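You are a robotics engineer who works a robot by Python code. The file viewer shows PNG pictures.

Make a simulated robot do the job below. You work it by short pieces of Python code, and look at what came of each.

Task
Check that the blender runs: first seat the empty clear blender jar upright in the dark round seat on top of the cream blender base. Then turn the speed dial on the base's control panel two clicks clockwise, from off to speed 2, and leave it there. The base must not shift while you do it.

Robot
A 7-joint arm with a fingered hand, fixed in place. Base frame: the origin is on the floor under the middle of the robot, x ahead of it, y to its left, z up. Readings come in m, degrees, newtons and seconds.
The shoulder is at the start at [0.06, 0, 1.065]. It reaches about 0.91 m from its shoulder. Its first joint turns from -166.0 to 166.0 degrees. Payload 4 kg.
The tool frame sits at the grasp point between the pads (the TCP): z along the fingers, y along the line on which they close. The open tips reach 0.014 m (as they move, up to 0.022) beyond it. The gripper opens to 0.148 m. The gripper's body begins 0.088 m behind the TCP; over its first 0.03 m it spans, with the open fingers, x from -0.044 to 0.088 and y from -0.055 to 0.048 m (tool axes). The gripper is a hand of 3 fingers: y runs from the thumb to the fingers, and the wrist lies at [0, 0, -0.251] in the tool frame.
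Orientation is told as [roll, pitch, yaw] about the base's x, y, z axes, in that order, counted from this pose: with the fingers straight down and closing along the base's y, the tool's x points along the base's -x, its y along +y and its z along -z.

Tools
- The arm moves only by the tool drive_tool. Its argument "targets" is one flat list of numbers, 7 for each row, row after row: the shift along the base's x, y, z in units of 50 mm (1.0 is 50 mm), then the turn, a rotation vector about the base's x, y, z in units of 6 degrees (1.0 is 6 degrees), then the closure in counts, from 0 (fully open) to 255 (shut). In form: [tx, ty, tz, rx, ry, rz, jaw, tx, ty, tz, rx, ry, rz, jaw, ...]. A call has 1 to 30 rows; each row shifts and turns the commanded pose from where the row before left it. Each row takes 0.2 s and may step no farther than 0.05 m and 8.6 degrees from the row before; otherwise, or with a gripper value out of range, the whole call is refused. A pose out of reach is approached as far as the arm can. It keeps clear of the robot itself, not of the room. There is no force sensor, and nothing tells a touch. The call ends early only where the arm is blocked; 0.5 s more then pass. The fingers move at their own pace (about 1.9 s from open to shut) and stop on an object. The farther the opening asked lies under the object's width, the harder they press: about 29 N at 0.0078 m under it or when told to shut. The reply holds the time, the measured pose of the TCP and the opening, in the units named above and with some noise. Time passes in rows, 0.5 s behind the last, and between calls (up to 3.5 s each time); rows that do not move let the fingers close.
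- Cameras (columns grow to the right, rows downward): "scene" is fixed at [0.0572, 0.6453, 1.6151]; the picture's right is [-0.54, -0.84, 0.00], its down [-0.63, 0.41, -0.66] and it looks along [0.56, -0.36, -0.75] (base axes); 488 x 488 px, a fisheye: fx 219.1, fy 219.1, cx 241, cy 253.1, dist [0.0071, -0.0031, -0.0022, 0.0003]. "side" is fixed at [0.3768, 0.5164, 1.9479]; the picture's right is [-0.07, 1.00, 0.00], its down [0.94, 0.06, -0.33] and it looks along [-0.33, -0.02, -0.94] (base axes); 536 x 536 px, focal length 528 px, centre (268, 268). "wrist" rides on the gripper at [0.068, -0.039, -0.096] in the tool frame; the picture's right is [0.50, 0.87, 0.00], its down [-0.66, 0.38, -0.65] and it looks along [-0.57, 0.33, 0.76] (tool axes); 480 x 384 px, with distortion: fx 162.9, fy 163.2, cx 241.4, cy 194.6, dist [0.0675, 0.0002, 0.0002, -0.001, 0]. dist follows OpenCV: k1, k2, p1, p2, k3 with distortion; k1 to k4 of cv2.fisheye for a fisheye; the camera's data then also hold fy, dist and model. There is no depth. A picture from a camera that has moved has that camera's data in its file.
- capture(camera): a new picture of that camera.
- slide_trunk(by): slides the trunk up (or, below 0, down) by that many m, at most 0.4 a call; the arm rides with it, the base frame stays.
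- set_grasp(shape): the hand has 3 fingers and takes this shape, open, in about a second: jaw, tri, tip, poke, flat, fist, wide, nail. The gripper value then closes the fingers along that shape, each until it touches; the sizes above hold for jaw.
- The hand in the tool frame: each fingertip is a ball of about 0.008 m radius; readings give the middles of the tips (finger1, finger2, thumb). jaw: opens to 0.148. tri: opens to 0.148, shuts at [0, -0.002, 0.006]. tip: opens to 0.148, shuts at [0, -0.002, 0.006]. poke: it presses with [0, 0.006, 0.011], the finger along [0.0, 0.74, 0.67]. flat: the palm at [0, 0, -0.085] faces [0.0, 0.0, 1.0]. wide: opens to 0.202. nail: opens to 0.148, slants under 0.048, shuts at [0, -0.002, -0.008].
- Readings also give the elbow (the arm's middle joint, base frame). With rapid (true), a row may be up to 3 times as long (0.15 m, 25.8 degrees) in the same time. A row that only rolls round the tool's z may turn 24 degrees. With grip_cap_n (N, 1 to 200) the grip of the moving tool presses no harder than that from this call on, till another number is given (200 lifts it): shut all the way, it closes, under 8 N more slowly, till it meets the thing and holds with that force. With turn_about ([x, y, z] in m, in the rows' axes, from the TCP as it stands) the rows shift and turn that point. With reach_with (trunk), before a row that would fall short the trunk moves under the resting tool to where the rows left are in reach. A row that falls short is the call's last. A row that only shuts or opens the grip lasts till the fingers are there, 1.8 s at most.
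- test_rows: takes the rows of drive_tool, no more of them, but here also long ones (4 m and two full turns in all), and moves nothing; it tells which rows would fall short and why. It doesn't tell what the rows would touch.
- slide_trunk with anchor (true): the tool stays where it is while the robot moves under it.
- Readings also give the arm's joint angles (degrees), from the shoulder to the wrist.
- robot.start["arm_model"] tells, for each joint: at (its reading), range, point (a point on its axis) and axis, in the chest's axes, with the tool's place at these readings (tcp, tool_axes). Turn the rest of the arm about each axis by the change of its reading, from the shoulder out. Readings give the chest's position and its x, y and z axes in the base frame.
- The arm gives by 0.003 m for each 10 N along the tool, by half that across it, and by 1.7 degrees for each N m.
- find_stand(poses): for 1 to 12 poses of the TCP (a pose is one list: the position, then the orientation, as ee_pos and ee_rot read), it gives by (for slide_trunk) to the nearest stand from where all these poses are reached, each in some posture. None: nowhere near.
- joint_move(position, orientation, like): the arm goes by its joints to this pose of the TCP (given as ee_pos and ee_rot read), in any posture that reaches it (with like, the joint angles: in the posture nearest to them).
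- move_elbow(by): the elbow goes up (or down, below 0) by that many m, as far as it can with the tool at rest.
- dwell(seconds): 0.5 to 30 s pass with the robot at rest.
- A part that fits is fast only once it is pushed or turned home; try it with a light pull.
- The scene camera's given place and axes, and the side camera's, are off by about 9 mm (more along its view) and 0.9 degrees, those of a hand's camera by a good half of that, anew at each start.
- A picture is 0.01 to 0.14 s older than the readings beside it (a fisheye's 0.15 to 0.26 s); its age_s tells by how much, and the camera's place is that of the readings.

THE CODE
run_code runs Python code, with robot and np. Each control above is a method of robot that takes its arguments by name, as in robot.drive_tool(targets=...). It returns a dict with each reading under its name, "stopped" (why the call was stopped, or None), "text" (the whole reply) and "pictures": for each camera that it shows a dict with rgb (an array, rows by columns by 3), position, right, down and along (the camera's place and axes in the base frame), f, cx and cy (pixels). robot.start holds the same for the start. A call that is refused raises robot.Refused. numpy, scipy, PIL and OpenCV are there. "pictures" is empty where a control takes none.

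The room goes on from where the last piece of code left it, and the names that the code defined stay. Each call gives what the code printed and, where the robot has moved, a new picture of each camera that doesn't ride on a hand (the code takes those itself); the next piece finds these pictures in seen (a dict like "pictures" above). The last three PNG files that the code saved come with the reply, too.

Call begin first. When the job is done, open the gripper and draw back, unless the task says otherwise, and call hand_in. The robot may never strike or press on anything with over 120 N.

Request:
begin()

```text
The code runs in /workdir/runs/start0.
time: 0.0
ee_pos: [-0.1201, 0.4518, 1.2062]
ee_rot: [0.0, 0.1, 0.0]
finger_gap: 0.148
shape: jaw
fingertips: [[0.0711, 0.0406, 0.0052], [-0.0711, 0.0409, 0.0059], [0.0, -0.0825, 0.0055]]
joint angles: [-93.4, 28.2, 34.7, 52.0, -16.1, 103.6, 30.9]
elbow: [0.0283, 0.1855, 1.3455]
trunk travel left (down, up): [-0.5, 0.09]
chest position: [-0.0005, 0.0009, 1.0639]
chest axes: [[1.0, 0.0004, 0.0001], [-0.0004, 1.0, -0.0002], [-0.0001, 0.0002, 1.0]]
at 0 s; pictures: scene, side
```

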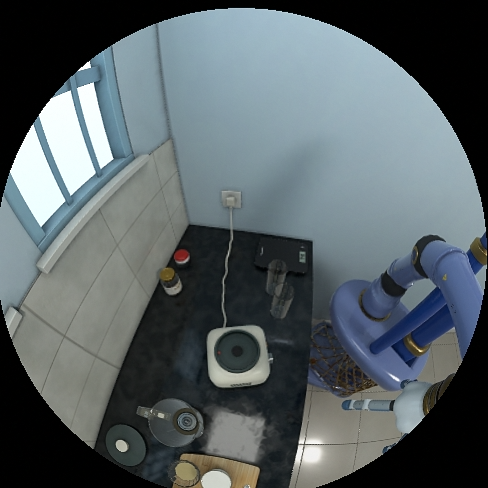

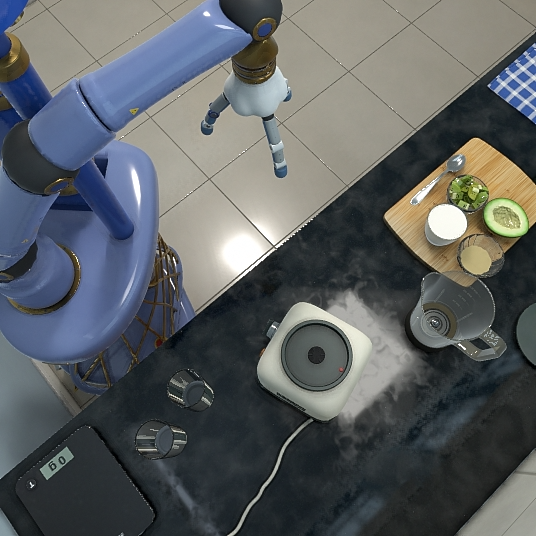

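```python
import numpy as np, cv2, time
from PIL import Image
st=robot.start
print(st.keys())
for k,v in st.items():
    if k!='pictures': print(k,v)
for c,p in st['pictures'].items():
    print(c,{k:v for k,v in p.items() if k!='rgb'})
def zoom(img,x0,y0,x1,y1,s,name):
    im=cv2.resize(img[y0:y1,x0:x1],None,fx=s,fy=s,interpolation=cv2.INTER_CUBIC)
    Image.fromarray(im).save(name)
zoom(st['pictures']['side']['rgb'],236,230,536,450,4,'a.png')
zoom(st['pictures']['scene']['rgb'],90,300,300,488,5,'b.png')
```

```text
dict_keys(['stopped', 'text', 'time', 'ee_pos', 'ee_rot', 'finger_gap', 'shape', 'fingertips', 'joint angles', 'elbow', 'trunk travel left (down, up)', 'chest position', 'chest axes', 'pictures', 'arm_model'])
stopped None
text time: 0.0
ee_pos: [-0.1201, 0.4518, 1.2062]
ee_rot: [0.0, 0.1, 0.0]
finger_gap: 0.148
shape: jaw
fingertips: [[0.0711, 0.0406, 0.0052], [-0.0711, 0.0409, 0.0059], [0.0, -0.0825, 0.0055]]
joint angles: [-93.4, 28.2, 34.7, 52.0, -16.1, 103.6, 30.9]
elbow: [0.0283, 0.1855, 1.3455]
trunk travel left (down, up): [-0.5, 0.09]
chest position: [-0.0005, 0.0009, 1.0639]
chest axes: [[1.0, 0.0004, 0.0001], [-0.0004, 1.0, -0.0002], [-0.0001, 0.0002, 1.0]]
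time 0.0
ee_pos [-0.1201, 0.4518, 1.2062]
ee_rot [0.0, 0.1, 0.0]
finger_gap 0.148
shape jaw
fingertips [[0.0711, 0.0406, 0.0052], [-0.0711, 0.0409, 0.0059], [0.0, -0.0825, 0.0055]]
joint angles [-93.4, 28.2, 34.7, 52.0, -16.1, 103.6, 30.9]
elbow [0.0283, 0.1855, 1.3455]
trunk travel left (down, up) [-0.5, 0.09]
chest position [-0.0005, 0.0009, 1.0639]
chest axes [[1.0, 0.0004, 0.0001], [-0.0004, 1.0, -0.0002], [-0.0001, 0.0002, 1.0]]
arm_model {'at': [-93.36, 28.24, 34.73, 52.04, -16.08, 103.61, 30.92], 'range': [[-164.0, 164.0], [-84.0, 118.0], [-147.0, 147.0], [2.0, 147.0], [-164.0, 164.0], [-115.0, 115.0], [-172.0, 172.0]], 'point': [[0.0601, -0.0002, -0.1617], [0.0601, -0.0002, 0.0002], [0.0573, 0.0475, 0.0892], [0.0285, 0.1839, 0.2826], [-0.0102, 0.2683, 0.341], [-0.1199, 0.4518, 0.3928], [-0.12, 0.4518, 0.3228]], 'axis': [[-0.0001, 0.0002, -1.0], [-0.9983, -0.0585, 0.0001], [-0.0276, 0.4722, 0.881], [-0.791, -0.5492, 0.2696], [-0.4989, 0.8341, 0.2355], [-0.8582, -0.5134, 0.0004], [-0.0005, 0.0, -1.0]], 'slides': [False, False, False, False, False, False, False], 'tcp': [-0.12, 0.4518, 0.1421], 'tool_axes': [[-1.0, 0.0006, 0.0005], [0.0006, 1.0, 0.0], [-0.0005, 0.0, -1.0]]}
scene {'position': array([0.0572, 0.6453, 1.6151]), 'right': array([-0.5421, -0.8403,  0.    ]), 'down': array([-0.6277,  0.405 , -0.6648]), 'along': array([ 0.5586, -0.3604, -0.747 ]), 'f': 219.1, 'cx': 241.0, 'cy': 253.1, 'fy': 219.1, 'dist': array([ 0.0071, -0.0031, -0.0022,  0.0003]), 'model': 'fisheye', 'age_s': 0.224}
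wrist {'position': array([-0.1886,  0.4127,  1.3032]), 'right': array([-4.992e-01,  8.665e-01, -8.000e-04]), 'down': array([0.6549, 0.3779, 0.6546]), 'along': array([ 0.5675,  0.3263, -0.7561]), 'f': 162.9, 'cx': 241.4, 'cy': 194.6, 'fy': 163.2, 'dist': array([ 0.0675,  0.0002,  0.0002, -0.001 ,  0.    ]), 'model': 'radial', 'age_s': 0.025}
side {'position': array([0.3768, 0.5164, 1.9479]), 'right': array([-0.0674,  0.9977,  0.    ]), 'down': array([ 0.9418,  0.0636, -0.33  ]), 'along': array([-0.3293, -0.0222, -0.944 ]), 'f': 528.0, 'cx': 268.0, 'cy': 268.0, 'age_s': 0.055}
at 0 s; pictures: a.png, b.png
```

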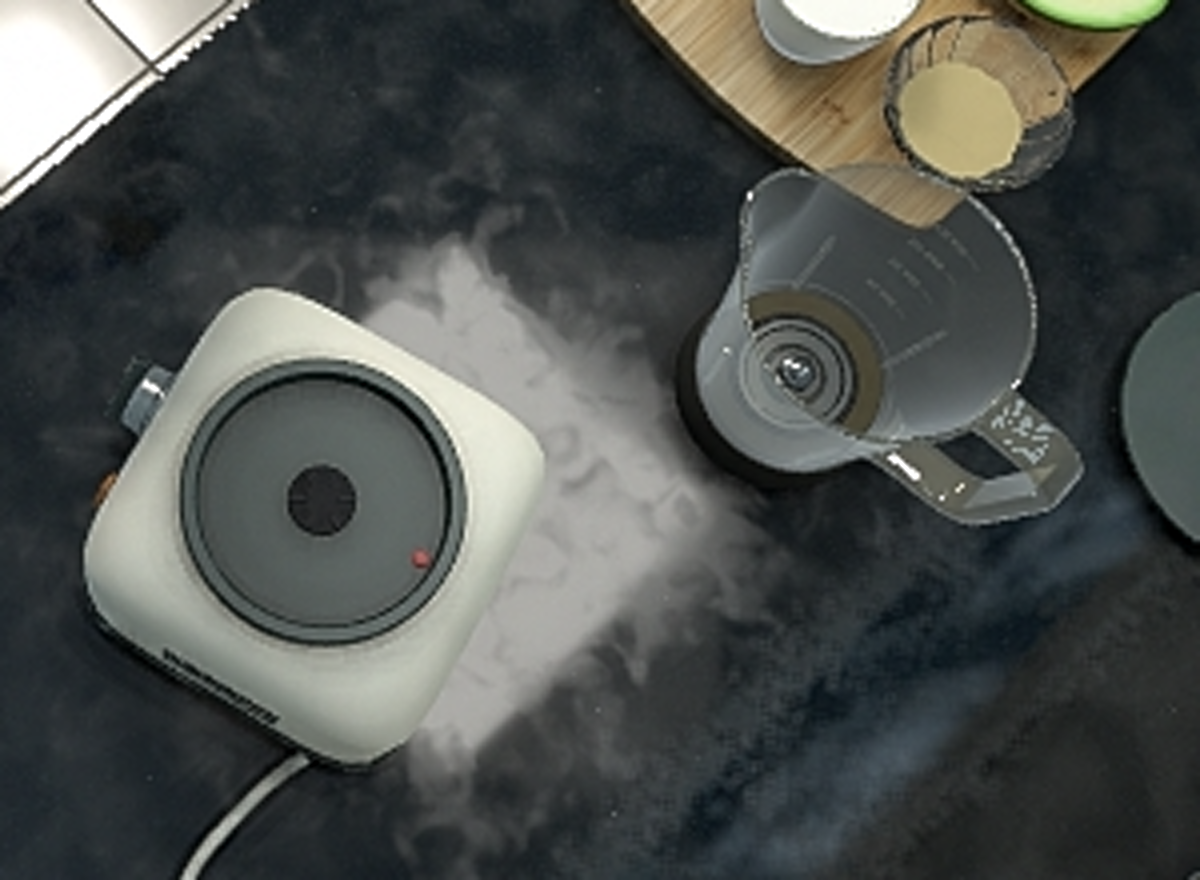

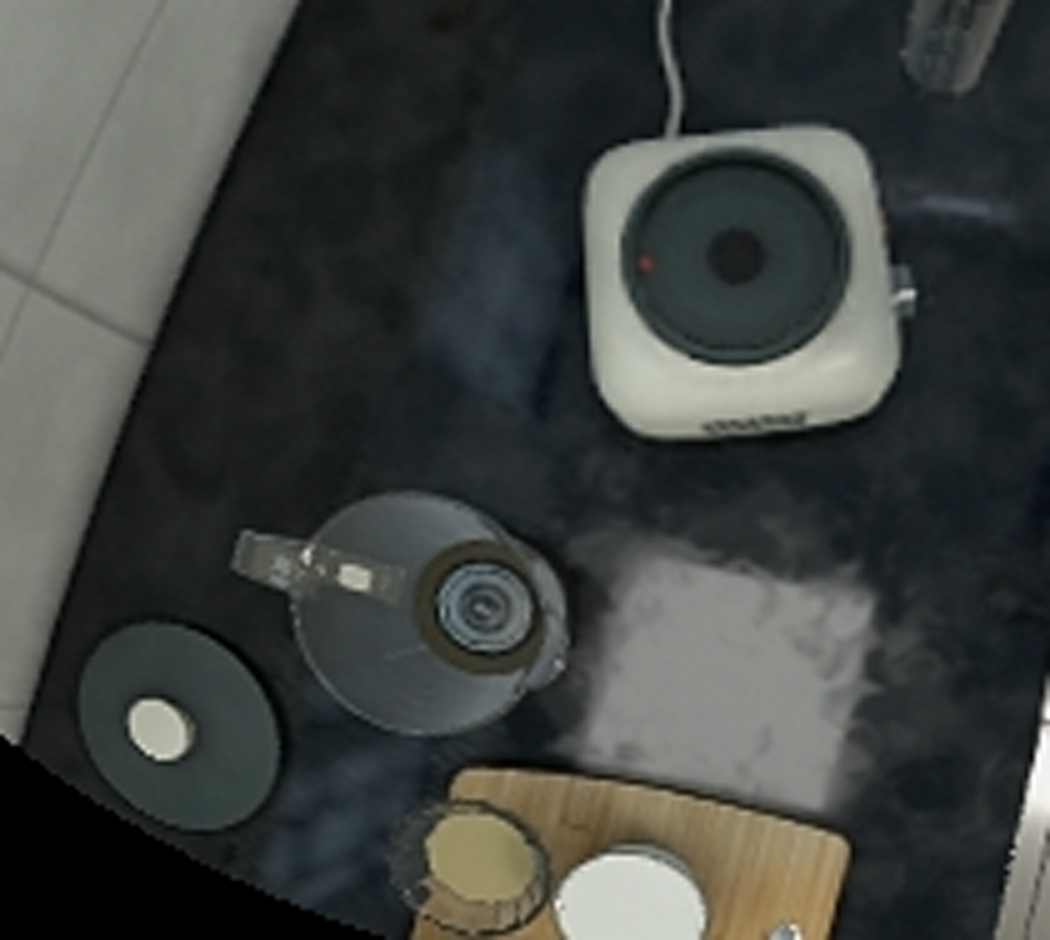

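```python
from scipy.spatial.transform import Rotation as Rot
from scipy.optimize import least_squares
np.set_printoptions(precision=4,suppress=True,linewidth=150)
def K(p): return np.array([[p['f'],0,p['cx']],[0,p.get('fy',p['f']),p['cy']],[0,0,1.]])
def Rc(p): return np.stack([p['right'],p['down'],p['along']],1)
def ray(p,uv):
    uv=np.array(uv,float).reshape(-1,1,2)
    if p.get('model')=='fisheye': n=cv2.fisheye.undistortPoints(uv,K(p),np.array(p['dist']))
    elif 'dist' in p: n=cv2.undistortPointsIter(uv,K(p),np.array(p['dist']),None,None,(3,100,1e-9))
    else: n=cv2.undistortPoints(uv,K(p),None)
    n=n.reshape(-1,2); d=np.c_[n,np.ones(len(n))]@Rc(p).T
    d/=np.linalg.norm(d,axis=1)[:,None]
    return d[0] if len(d)==1 else d
def proj(p,X):
    X=np.array(X,float).reshape(-1,3); c=(X-p['position'])@Rc(p)
    if p.get('model')=='fisheye': uv=cv2.fisheye.projectPoints(c.reshape(-1,1,3),np.zeros(3),np.zeros(3),K(p),np.array(p['dist']))[0]
    else: uv=cv2.projectPoints(c.reshape(-1,1,3),np.zeros(3),np.zeros(3),K(p),np.array(p.get('dist',np.zeros(5))))[0]
    uv=uv.reshape(-1,2)
    return uv[0] if len(uv)==1 else uv
def tri(obs):
    A=np.zeros((3,3));b=np.zeros(3)
    for p,uv in obs:
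        d=ray(p,uv);M=np.eye(3)-np.outer(d,d);A+=M;b+=M@p['position']
    X=np.linalg.solve(A,b)
    return X,[np.round(proj(p,X)-np.array(uv),1) for p,uv in obs]
def onz(p,uv,z):
    d=np.atleast_2d(ray(p,uv));t=(z-p['position'][2])/d[:,2]
    X=p['position']+d*t[:,None]
    return X[0] if len(X)==1 else X
S0=st['pictures']['side'];C0=st['pictures']['scene']
sd=lambda x,y:(236+(x+.5)/4-.5,230+(y+.5)/4-.5)
sc=lambda x,y:(90+(x+.5)/5-.5,300+(y+.5)/5-.5)
for n,a,b in [('coupler',(322,500),(737,256)),('red',(421,559),(646,264)),('jarin',(797,370),(485,607)),('dial',(140,395),(905,292)),('handle top',(1065,470),(243,555)),('spout',(755,185),(558,675)),('bowl',(960,120),(480,855))]:
    print(n,tri([(S0,sd(*a)),(C0,sc(*b))]))
Image.fromarray(cv2.resize(st['pictures']['wrist']['rgb'],None,fx=2,fy=2,interpolation=cv2.INTER_CUBIC)).save('a.png')
Image.fromarray(cv2.resize(S0['rgb'],None,fx=2,fy=2,interpolation=cv2.INTER_CUBIC)).save('b.png')
Image.fromarray(cv2.resize(C0['rgb'],None,fx=2,fy=2,interpolation=cv2.INTER_CUBIC)).save('c.png')
```

```text
coupler (array([0.2073, 0.5764, 1.0456]), [array([-6.6, -3.9]), array([-5. ,  0.5])])
red (array([0.2296, 0.6193, 1.0406]), [array([-7. , -3.5]), array([-4.9,  0.5])])
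jarin (array([0.1147, 0.8064, 0.9502]), [array([-8.2, -2. ]), array([-5.3,  1. ])])
dial (array([0.1512, 0.4969, 0.9798]), [array([-4.9, -3.9]), array([-4. ,  0.3])])
handle top (array([0.1796, 0.8896, 1.0476]), [array([-9.2, -0.5]), array([-5.2,  1.3])])
spout (array([0.0588, 0.765 , 1.0531]), [array([-5.7, -1.4]), array([-4.1,  0.9])])
bowl (array([-0.0227,  0.896 ,  0.9383]), [array([-8.6, -0.9]), array([-5.5,  1.4])])
at 0 s; pictures: a.png, b.png, c.png
```

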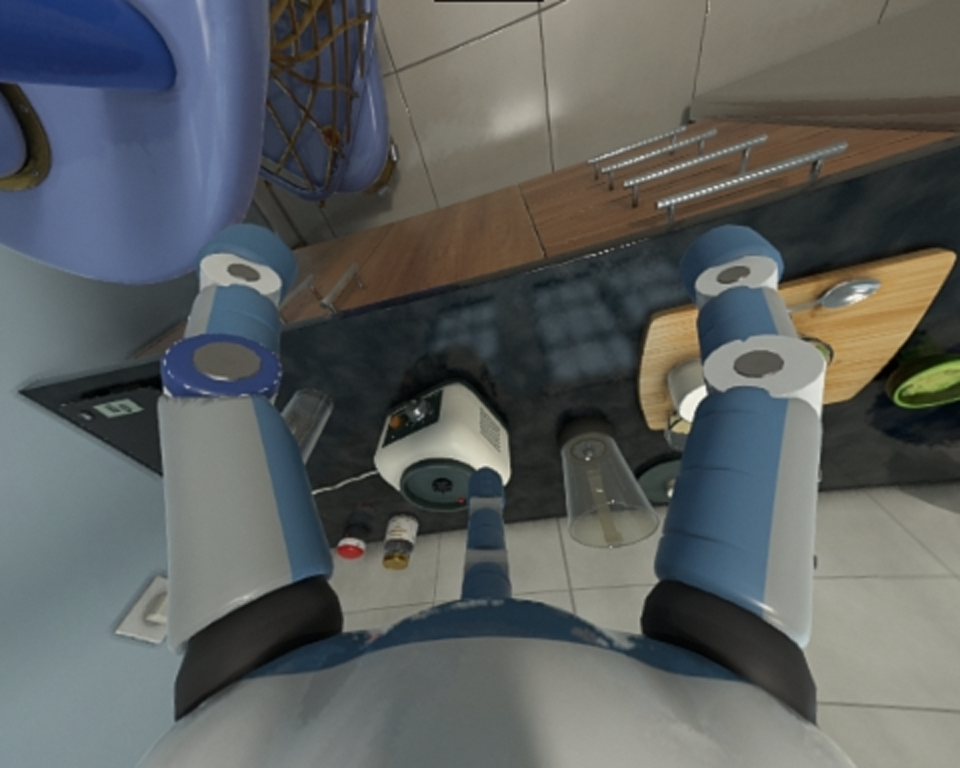

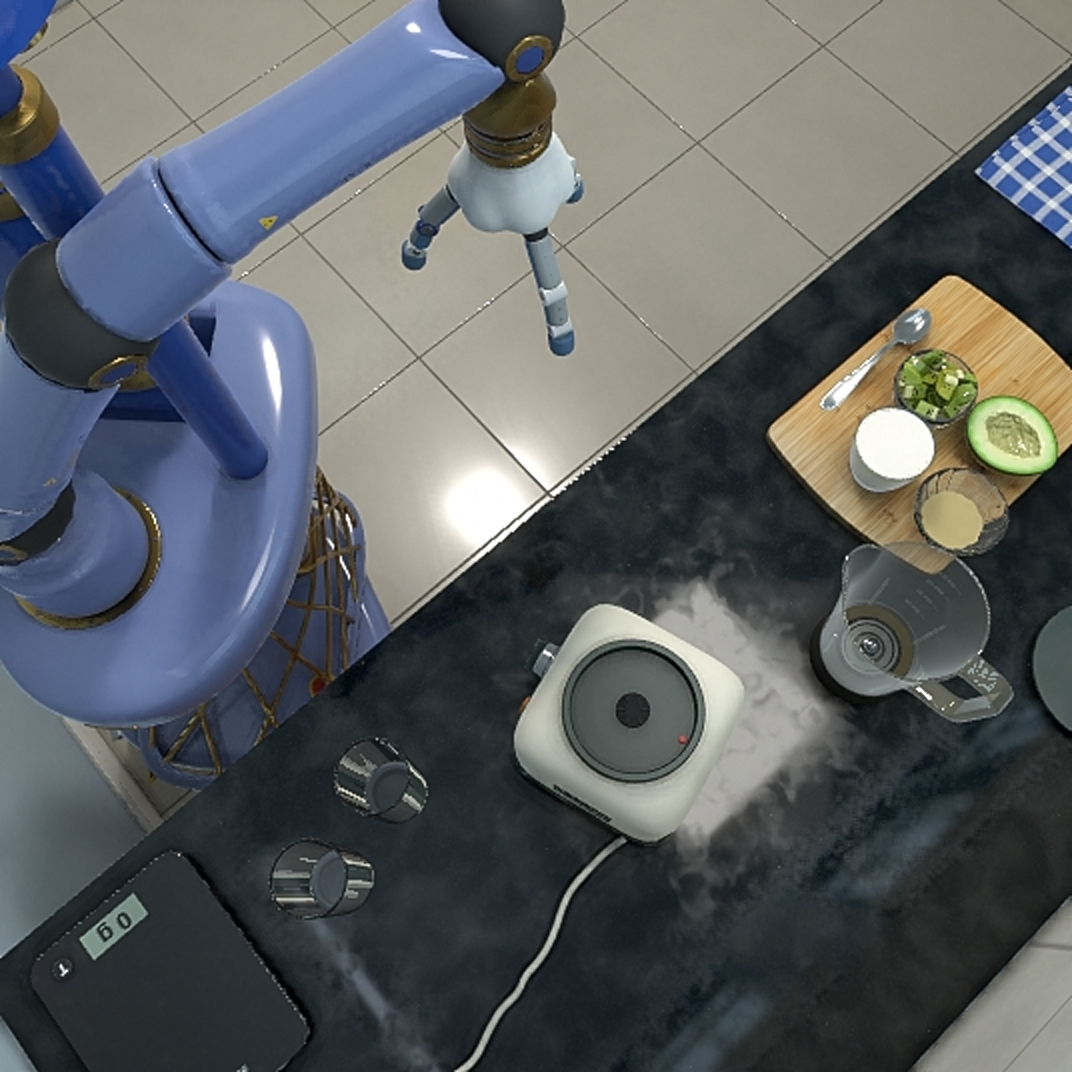

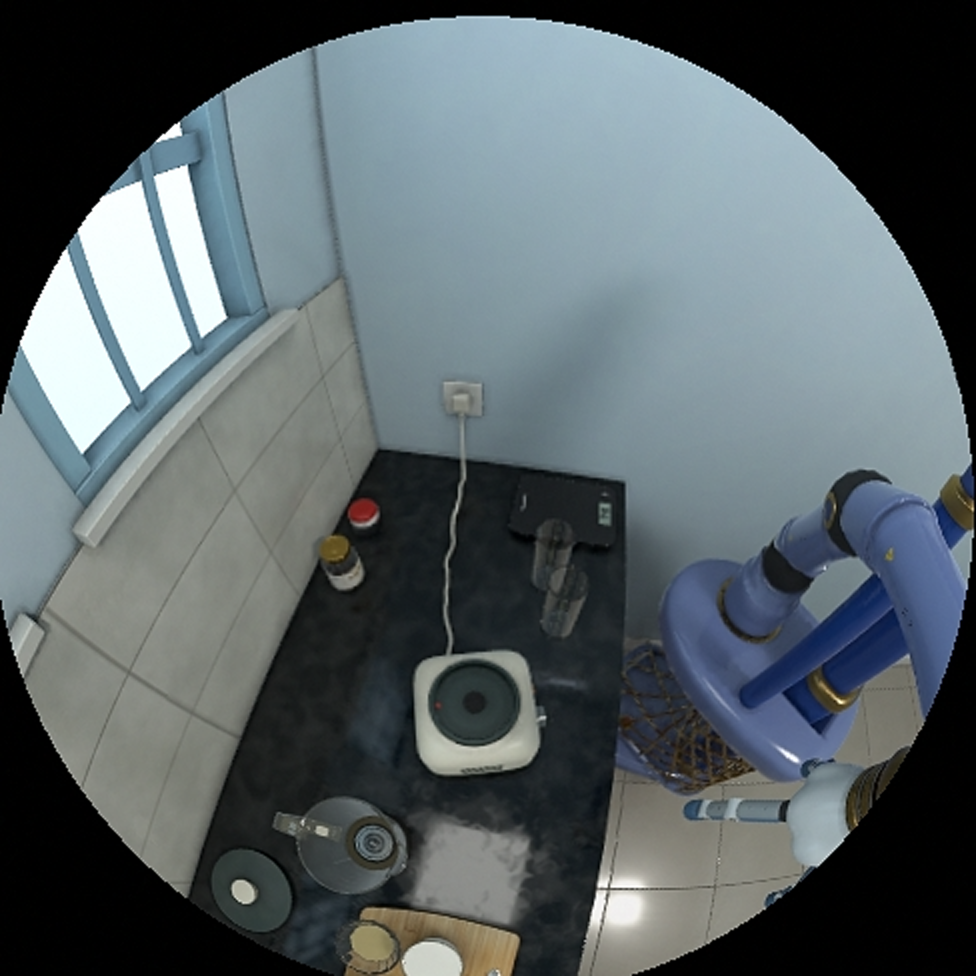

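```python
R0=np.diag([-1.,1,-1])
def rpy2R(r): return Rot.from_euler('xyz',r,degrees=True).as_matrix()@R0
def R2rpy(R): return Rot.from_matrix(R@R0.T).as_euler('xyz',degrees=True)
cmd={'p':np.array(st['ee_pos'],float),'R':rpy2R([0,0,0]),'j':0}
last=st
def rows_to(p,R,jaw,step=0.03,astep=6,p0=None,Rs=None):
    p0=cmd['p'] if p0 is None else p0; Rs=cmd['R'] if Rs is None else Rs
    d=np.array(p)-p0; rv=Rot.from_matrix(R@Rs.T).as_rotvec(degrees=True)
    n=int(max(1,np.ceil(np.linalg.norm(d)/step),np.ceil(np.linalg.norm(rv)/astep)))
    return [list(d/n/0.05)+list(rv/n/6)+[jaw] for i in range(n)]
def show(r):
    print('t',r['time'],'pos',r['ee_pos'],'rot',r['ee_rot'],'gap',r['finger_gap'],'q',r['joint angles'],'stopped',r['stopped'])
def sync(r):
    cmd['p']=np.array(r['ee_pos'],float);cmd['R']=rpy2R(r['ee_rot'])
def go(p=None,R=None,jaw=None,step=0.03,astep=6,quiet=False,**kw):
    global last
    p=cmd['p'] if p is None else np.array(p,float); R=cmd['R'] if R is None else R; jaw=cmd['j'] if jaw is None else jaw
    rows=rows_to(p,R,jaw,step,astep)
    for i in range(0,len(rows),30):
        r=robot.drive_tool(targets=[float(x) for row in rows[i:i+30] for x in row],**kw); last=r
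        if r['stopped']:
            print('STOPPED',r['text']); sync(r); cmd['j']=jaw; return r
    cmd['p']=p.copy();cmd['R']=R.copy();cmd['j']=jaw
    if not quiet: show(r)
    return r
def test(p,R,p0=None,Rs=None):
    rows=rows_to(p,R,cmd['j'],0.05,8.5,p0,Rs)
    r=robot.test_rows(targets=[float(x) for row in rows for x in row]); print(r['text']); return r
views=[]
def snap(name=None,s=2):
    r=robot.capture(camera='wrist'); p=r['pictures']['wrist']
    p['r']={k:v for k,v in r.items() if k!='pictures'}; p['last']={k:v for k,v in last.items() if k!='pictures'}
    views.append(p)
    if name: Image.fromarray(cv2.resize(p['rgb'],None,fx=s,fy=s,interpolation=cv2.INTER_CUBIC)).save(name)
    return p
p=snap(); print(p['r'])
test([0.05,0.47,1.22],rpy2R([0,0,30]))
```

```text
{'stopped': None, 'text': 'taken', 'taken': ''}
every row is in reach
fingertips at the last pose, as now bent (base frame): [[-0.032, 0.47, 1.215], [0.091, 0.541, 1.215], [0.091, 0.399, 1.215]]
at 0 s; pictures: scene, side
```

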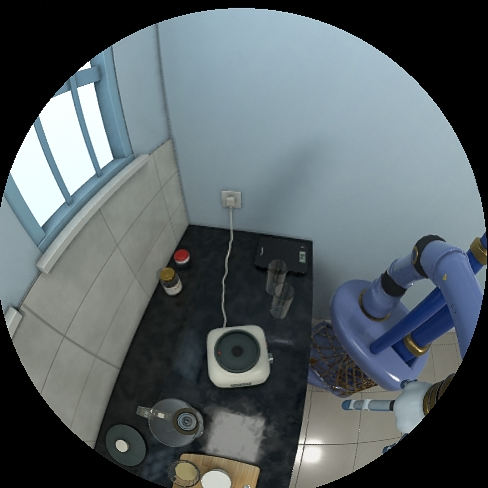

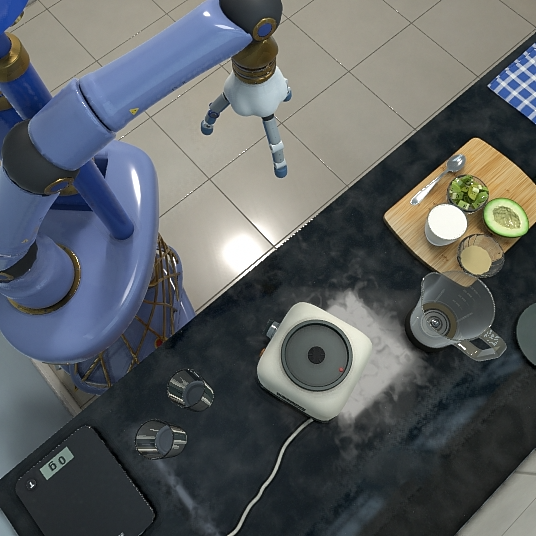

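```python
go([0.0,0.45,1.2],rpy2R([0,0,15])); snap()
go([0.08,0.42,1.16],rpy2R([0,0,30])); snap('a.png')
go([0.02,0.56,1.18],rpy2R([0,0,30])); snap('b.png')
go([0.14,0.52,1.2],rpy2R([0,0,45])); snap('c.png')
for v in views: print({k:x for k,x in v.items() if k in('position','along','age_s')})
```

```text
t 1.6 pos [0.0001, 0.4487, 1.2015] rot [0.1, 0.4, 15.0] gap 0.148 q [-73.4, 20.0, 35.8, 65.2, -11.4, 98.0, 0.9] stopped None
t 2.9 pos [0.0797, 0.4211, 1.1596] rot [0.0, 0.3, 30.0] gap 0.148 q [-58.3, 12.1, 35.3, 82.4, -6.6, 87.8, -26.8] stopped None
t 4.7 pos [0.0219, 0.5522, 1.1788] rot [-0.1, 0.1, 29.9] gap 0.148 q [-88.8, 49.4, 31.3, 17.0, -25.9, 115.6, -21.4] stopped None
t 6.1 pos [0.1413, 0.5123, 1.1991] rot [0.2, 0.1, 45.1] gap 0.148 q [-67.0, 36.6, 35.5, 39.4, -21.1, 108.1, -45.2] stopped None
{'position': array([-0.1886,  0.4127,  1.3032]), 'along': array([ 0.5675,  0.3263, -0.7561]), 'age_s': 0.025}
{'position': array([-0.0559,  0.3921,  1.2978]), 'along': array([ 0.4587,  0.4625, -0.7587]), 'age_s': 0.03}
{'position': array([0.0401, 0.3519, 1.2574]), 'along': array([ 0.3228,  0.5648, -0.7594]), 'age_s': 0.034}
{'position': array([-0.0173,  0.4849,  1.2768]), 'along': array([ 0.3261,  0.5669, -0.7565]), 'age_s': 0.022}
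{'position': array([0.121 , 0.4361, 1.2961]), 'along': array([ 0.1636,  0.6328, -0.7569]), 'age_s': 0.037}
at 6 s; pictures: scene, side, a.png, b.png, c.png
```

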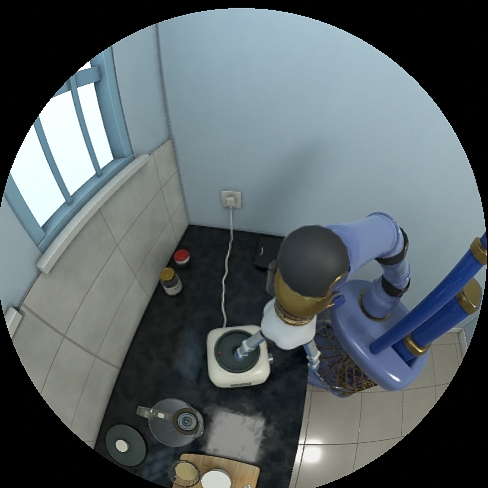

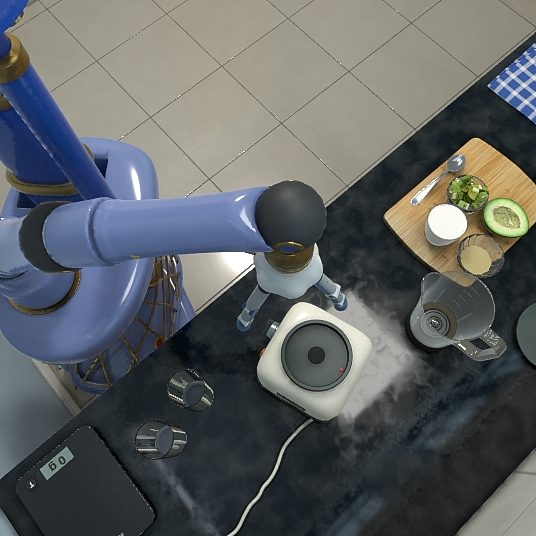

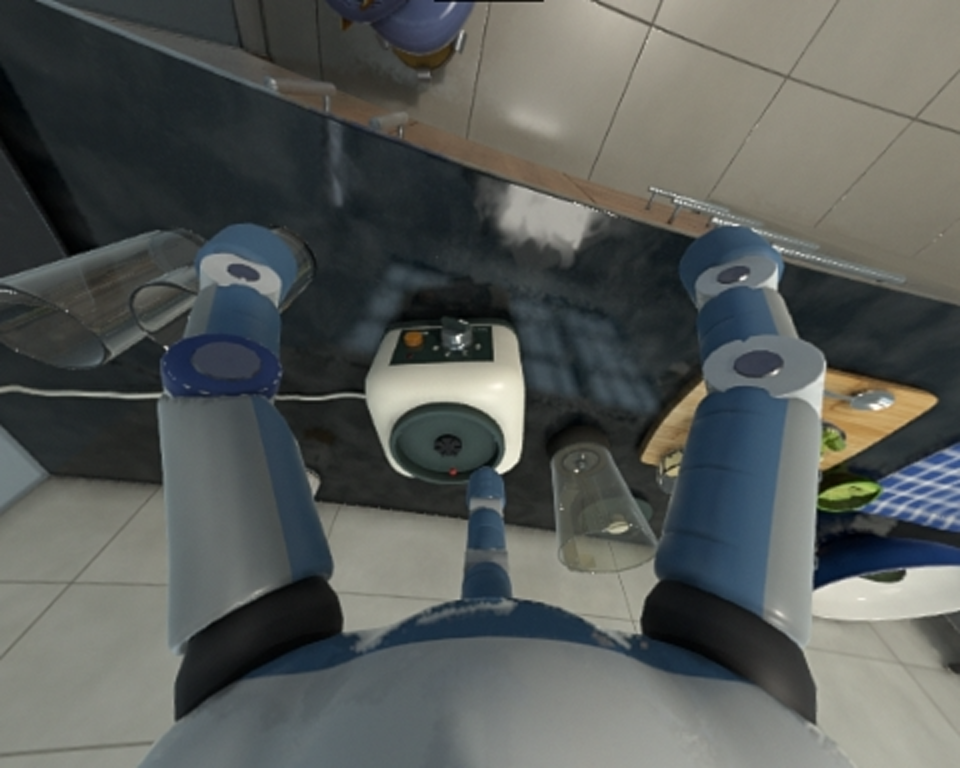

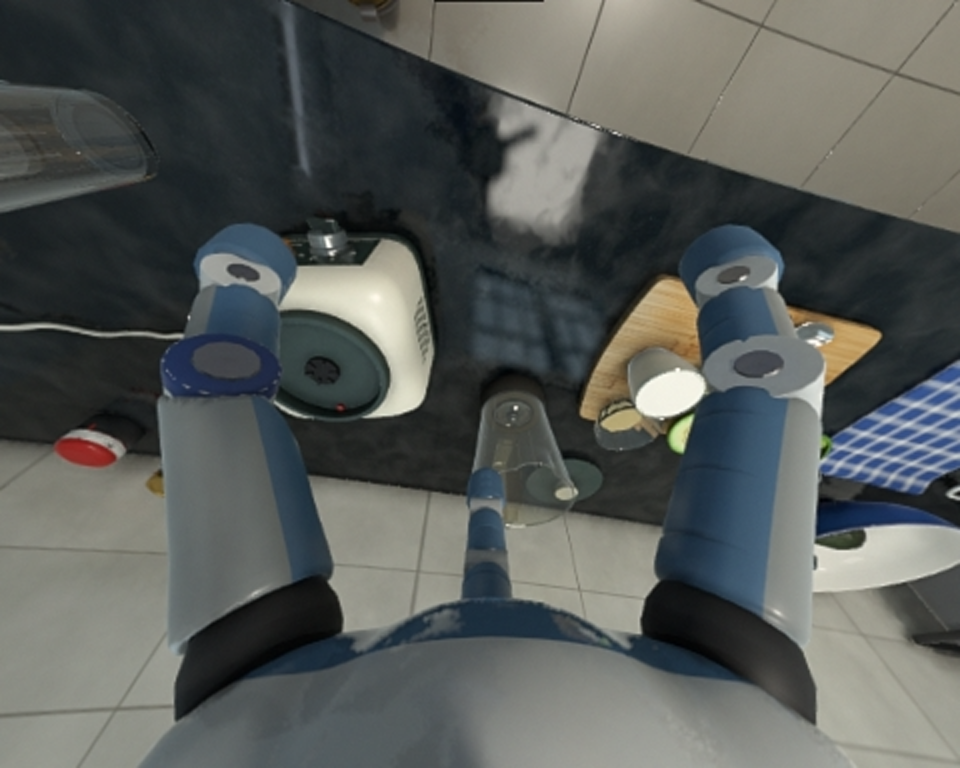

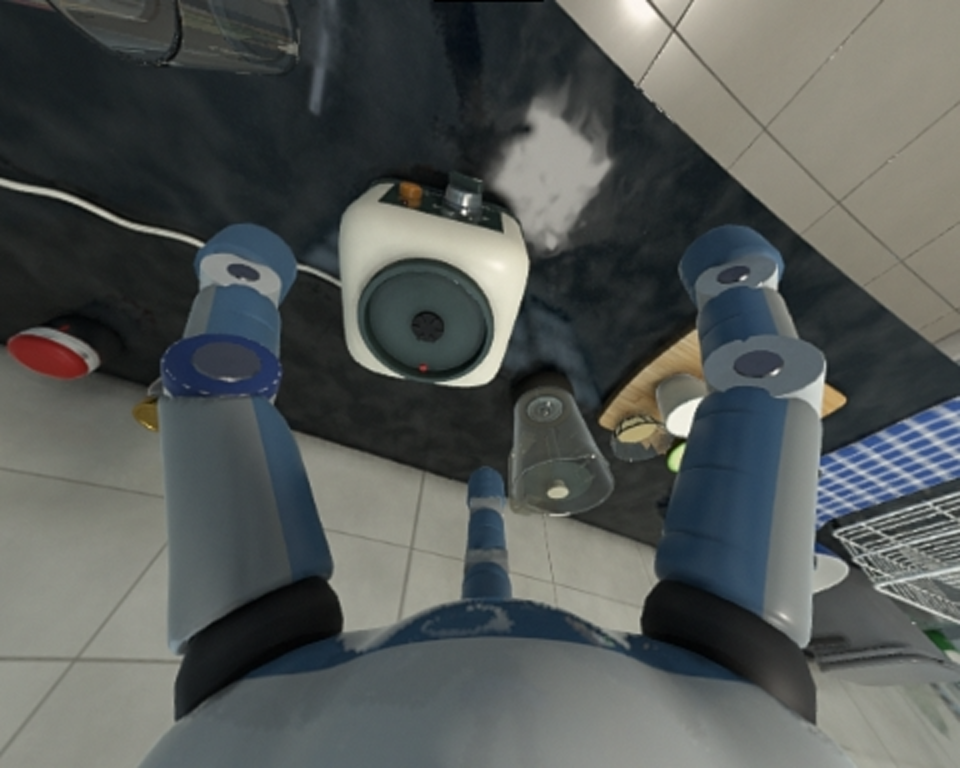

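```python
sync(last); cmd['R']=rpy2R([0,0,45])
def crop(p,c,h=30,s=8,marks=None):
    x0=int(round(c[0]))-h;y0=int(round(c[1]))-h
    img=cv2.copyMakeBorder(p['rgb'],200,200,200,200,cv2.BORDER_CONSTANT)
    im=cv2.resize(img[y0+200:y0+200+2*h,x0+200:x0+200+2*h],None,fx=s,fy=s,interpolation=cv2.INTER_CUBIC).copy()
    for x in range((x0//10+1)*10,x0+2*h,10):
        X=int((x-x0+.5)*s); cv2.line(im,(X,0),(X,6),(255,255,0),1); cv2.putText(im,str(x),(X-12,18),0,0.4,(255,255,0),1)
    for y in range((y0//10+1)*10,y0+2*h,10):
        Y=int((y-y0+.5)*s); cv2.line(im,(0,Y),(6,Y),(255,255,0),1); cv2.putText(im,str(y),(8,Y+4),0,0.4,(255,255,0),1)
    if marks is not None:
        for m in np.atleast_2d(marks):
            if np.all(np.abs(m)<2000): cv2.circle(im,(int((m[0]-x0+.5)*s),int((m[1]-y0+.5)*s)),1,(255,0,255),-1)
    return im
def save(im,name): Image.fromarray(im).save(name)
def grid(ims,n):
    ims=list(ims)
    while len(ims)%n: ims.append(np.zeros_like(ims[0]))
    return np.vstack([np.hstack(ims[i:i+n]) for i in range(0,len(ims),n)])
obs=[(views[2],(448/2-.25,445/2-.25)),(views[3],(320/2-.25,370/2-.25)),(views[4],(428/2-.25,326/2-.25)),(views[0],(443/2-.25,485/2-.25))]
print(tri(obs))
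obs=[(views[2],(453/2-.25,471/2-.25)),(views[3],(340/2-.25,408/2-.25)),(views[4],(424/2-.25,369/2-.25)),(views[0],(462/2-.25,502/2-.25))]
print(tri(obs))
obs=[(views[2],(580/2-.25,461/2-.25)),(views[3],(511/2-.25,412/2-.25)),(views[4],(544/2-.25,408/2-.25)),(views[0],(588/2-.25,451/2-.25))]
print(tri(obs))
save(grid([crop(v,proj(v,[0.2,0.56,1.0]),60,5) for v in views[1:5]],2),'a.png')
save(grid([crop(v,proj(v,[0.11,0.81,0.99]),50,6) for v in views[1:5]],2),'b.png')
```

```text
(array([0.2095, 0.5723, 1.028 ]), [array([0.3, 0.2]), array([ 0.2, -0.4]), array([-0.4,  0.3]), array([-0.2, -0. ])])
(array([0.2311, 0.6162, 1.029 ]), [array([0.5, 1.1]), array([-0.5, -0.3]), array([-0.5, -0.1]), array([ 0.1, -0.8])])
(array([0.1183, 0.8012, 0.9334]), [array([0.3, 0.2]), array([-0.3,  0.3]), array([0.1, 0.4]), array([-0.4, -0.7])])
at 6 s; pictures: a.png, b.png
```

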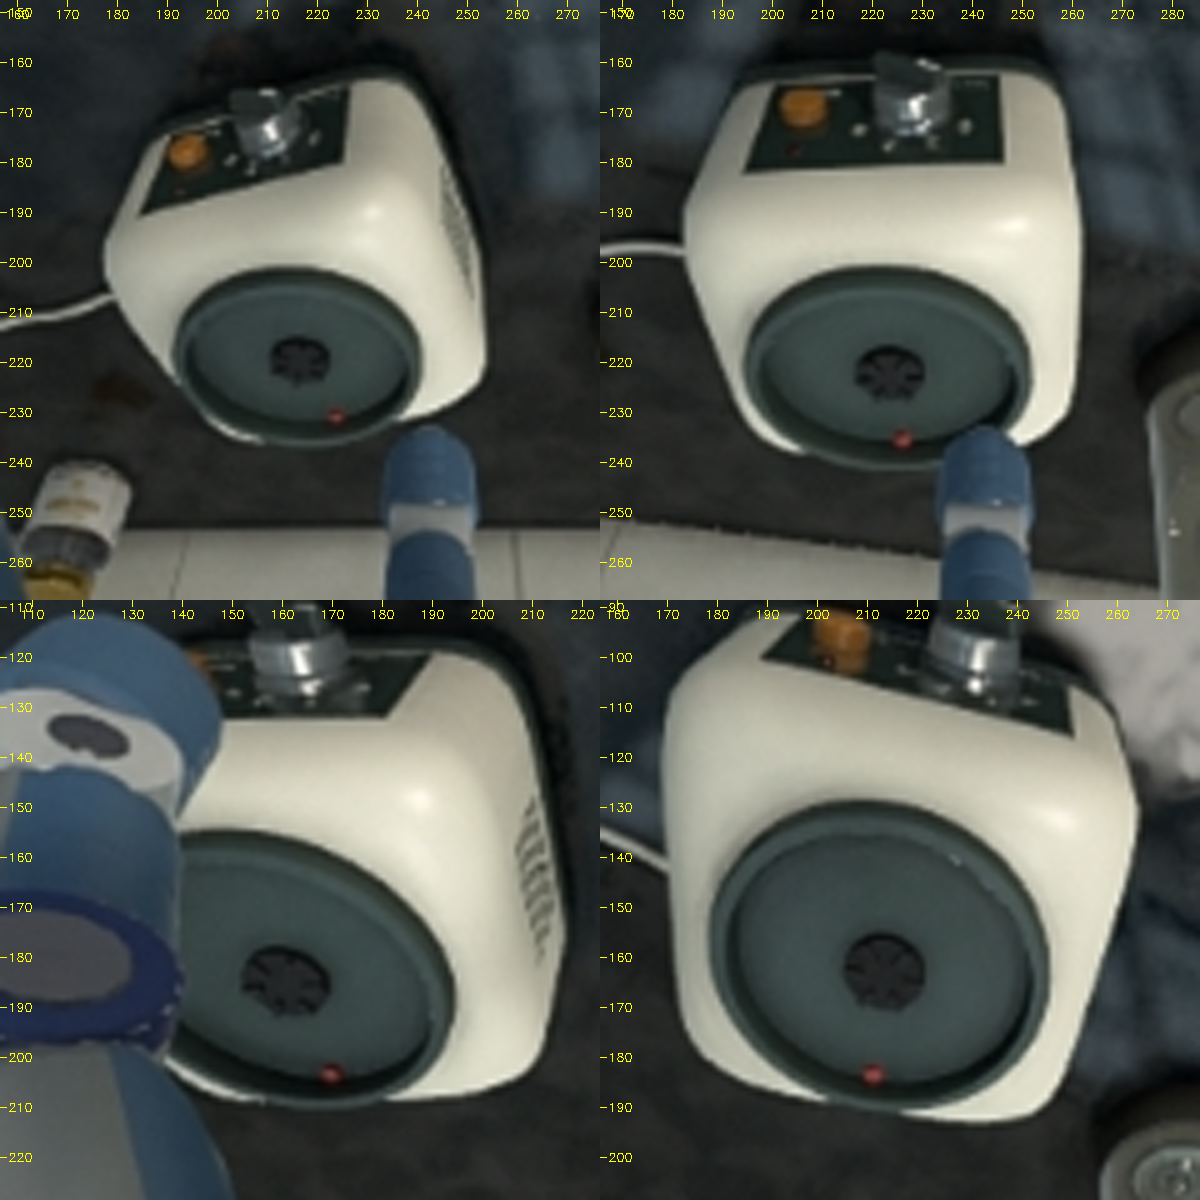

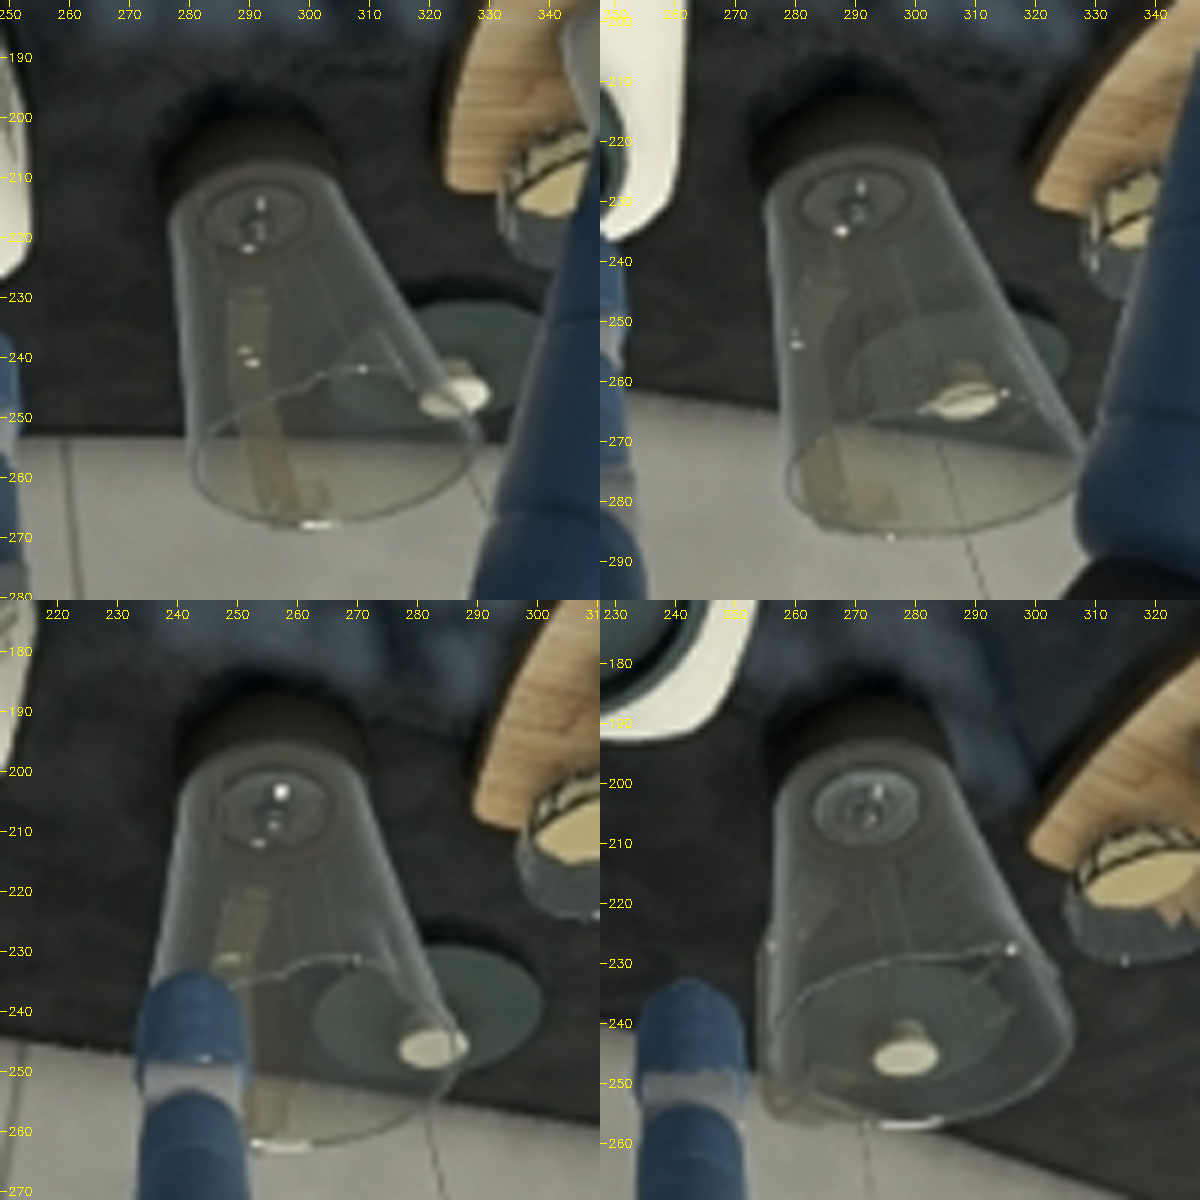

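```python
def frame(az,tilt,spin=0):
    a,t=np.radians([az,tilt]); f=np.array([np.cos(a),np.sin(a),0]);u=np.array([0,0,1.])
    z=f*np.sin(t)-u*np.cos(t); x=f*np.cos(t)+u*np.sin(t); y=np.cross(z,x)
    return np.stack([x,y,z],1)@Rot.from_euler('z',spin,degrees=True).as_matrix()
def chk():
    d=np.array(last['ee_pos'])-cmd['p']; a=Rot.from_matrix(rpy2R(last['ee_rot'])@cmd['R'].T).as_rotvec(degrees=True)
    print('   err mm',np.round(d*1000,1),'deg',np.round(a,1))
print(R2rpy(frame(90,0)))
go([0.14,0.5,1.19],rpy2R([0,0,-30]),astep=8);chk();snap('a.png')
test([0.14,0.62,1.2],frame(90,40))
go([0.14,0.62,1.2],frame(90,40),astep=8);chk();snap('b.png')
```

```text
[  0.   0. -90.]
t 8.5 pos [0.1415, 0.5024, 1.1892] rot [-0.1, 0.1, -30.0] gap 0.148 q [-69.6, 31.0, 23.0, 48.4, -11.8, 102.5, 26.8] stopped None
   err mm [ 1.5  2.4 -0.8] deg [-0.   0.1  0. ]
every row is in reach
fingertips at the last pose, as now bent (base frame): [[0.182, 0.679, 1.242], [0.183, 0.57, 1.15], [0.06, 0.624, 1.196]]
t 10.8 pos [0.1405, 0.6209, 1.2003] rot [-0.2, 39.8, -90.2] gap 0.148 q [-68.7, 19.3, 15.6, 73.8, 0.3, 48.1, 81.7] stopped None
   err mm [0.5 0.9 0.3] deg [-0.2  0.2 -0.1]
at 11 s; pictures: scene, side, a.png, b.png
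```

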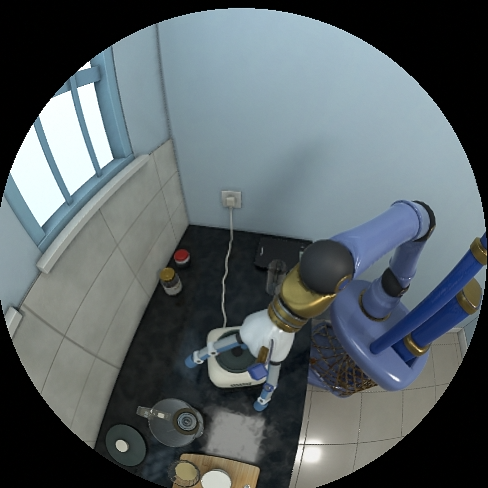

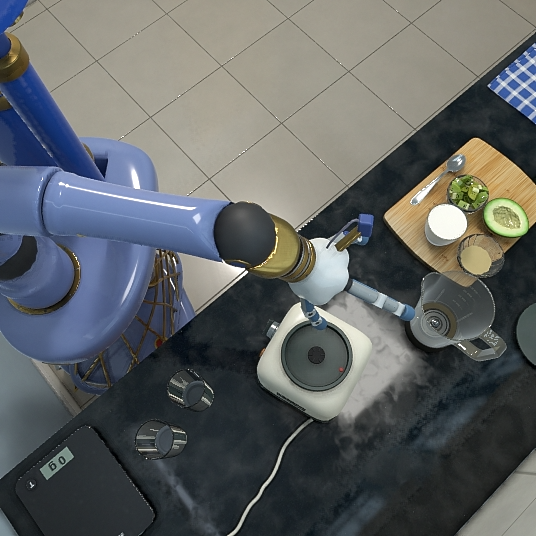

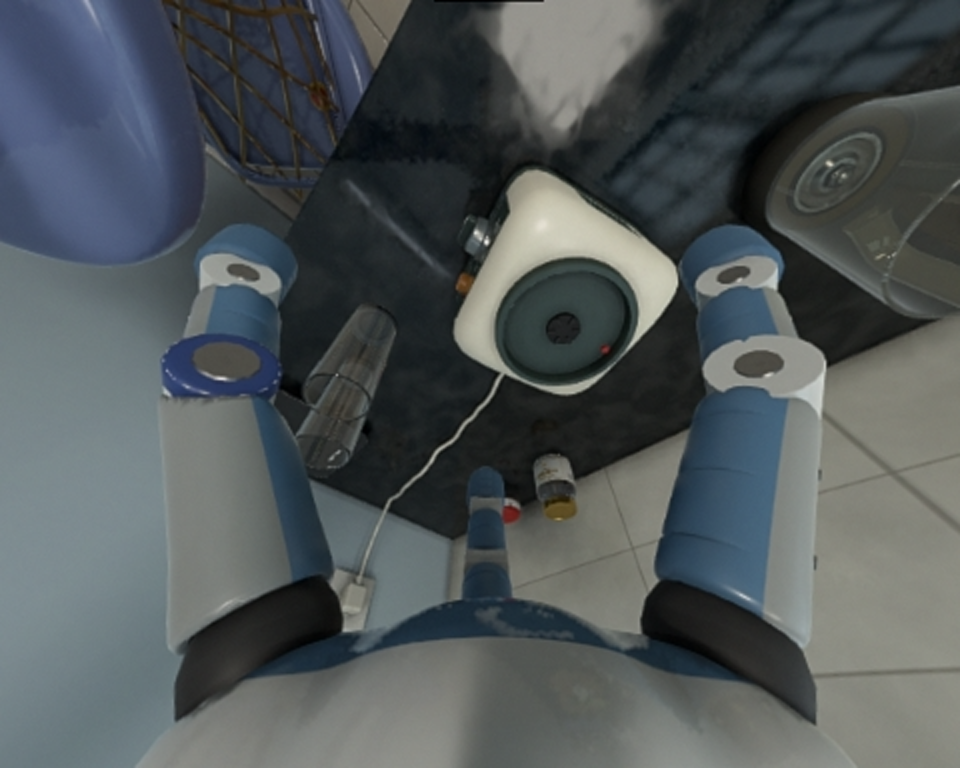

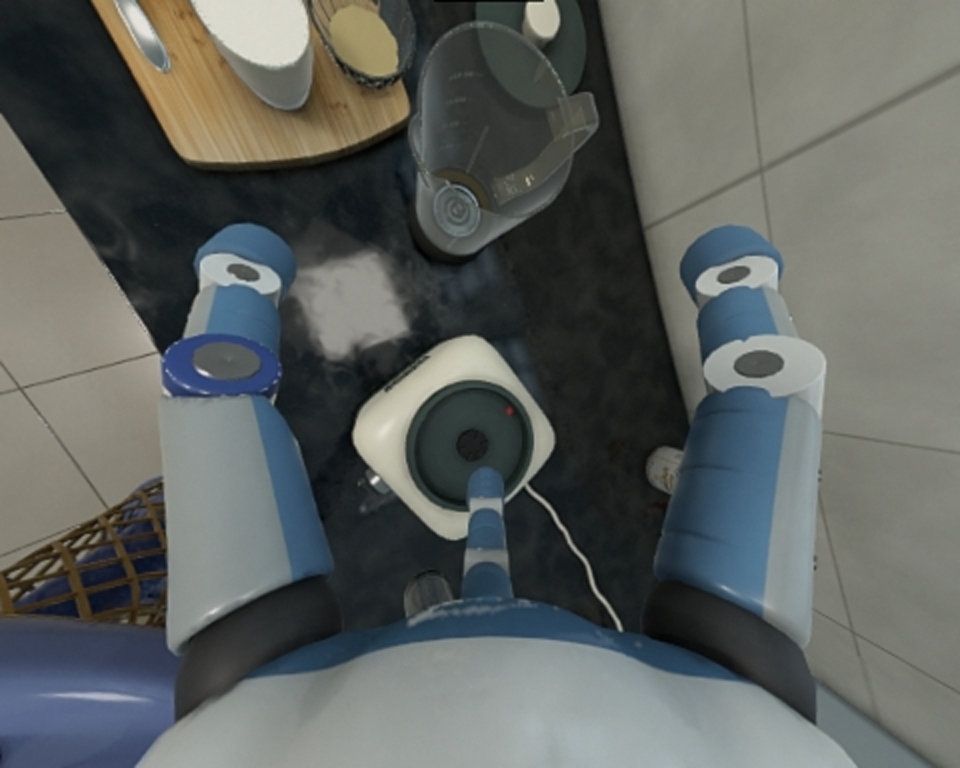

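```python
go([0.12,0.74,1.22],frame(90,55,-30),astep=8);chk();snap('a.png')
go([0.05,0.70,1.20],frame(90,60,20),astep=8);chk();snap('b.png')
go([0.2,0.72,1.20],frame(80,60,80),astep=8);chk();snap('c.png')
```

```text
t 12.2 pos [0.1225, 0.742, 1.2215] rot [35.2, 45.0, -45.4] gap 0.148 q [-73.6, 34.7, 19.3, 55.4, -10.4, 36.6, 59.5] stopped None
   err mm [2.5 2.  1.5] deg [-0.3  0.  -0.4]
t 14.0 pos [0.0519, 0.7009, 1.2001] rot [-30.5, 54.3, -125.9] gap 0.148 q [-90.8, 22.1, 0.3, 80.8, -3.2, 17.4, 113.5] stopped None
   err mm [1.9 0.9 0.1] deg [-0.2  0.   0. ]
t 16.3 pos [0.2034, 0.7196, 1.2006] rot [-59.3, 8.5, 175.3] gap 0.148 q [-86.5, 28.9, -13.1, 70.8, 20.7, 22.0, 153.7] stopped None
   err mm [ 3.4 -0.4  0.6] deg [-0.3  0.2  0.2]
at 16 s; pictures: scene, side, a.png, b.png, c.png
```

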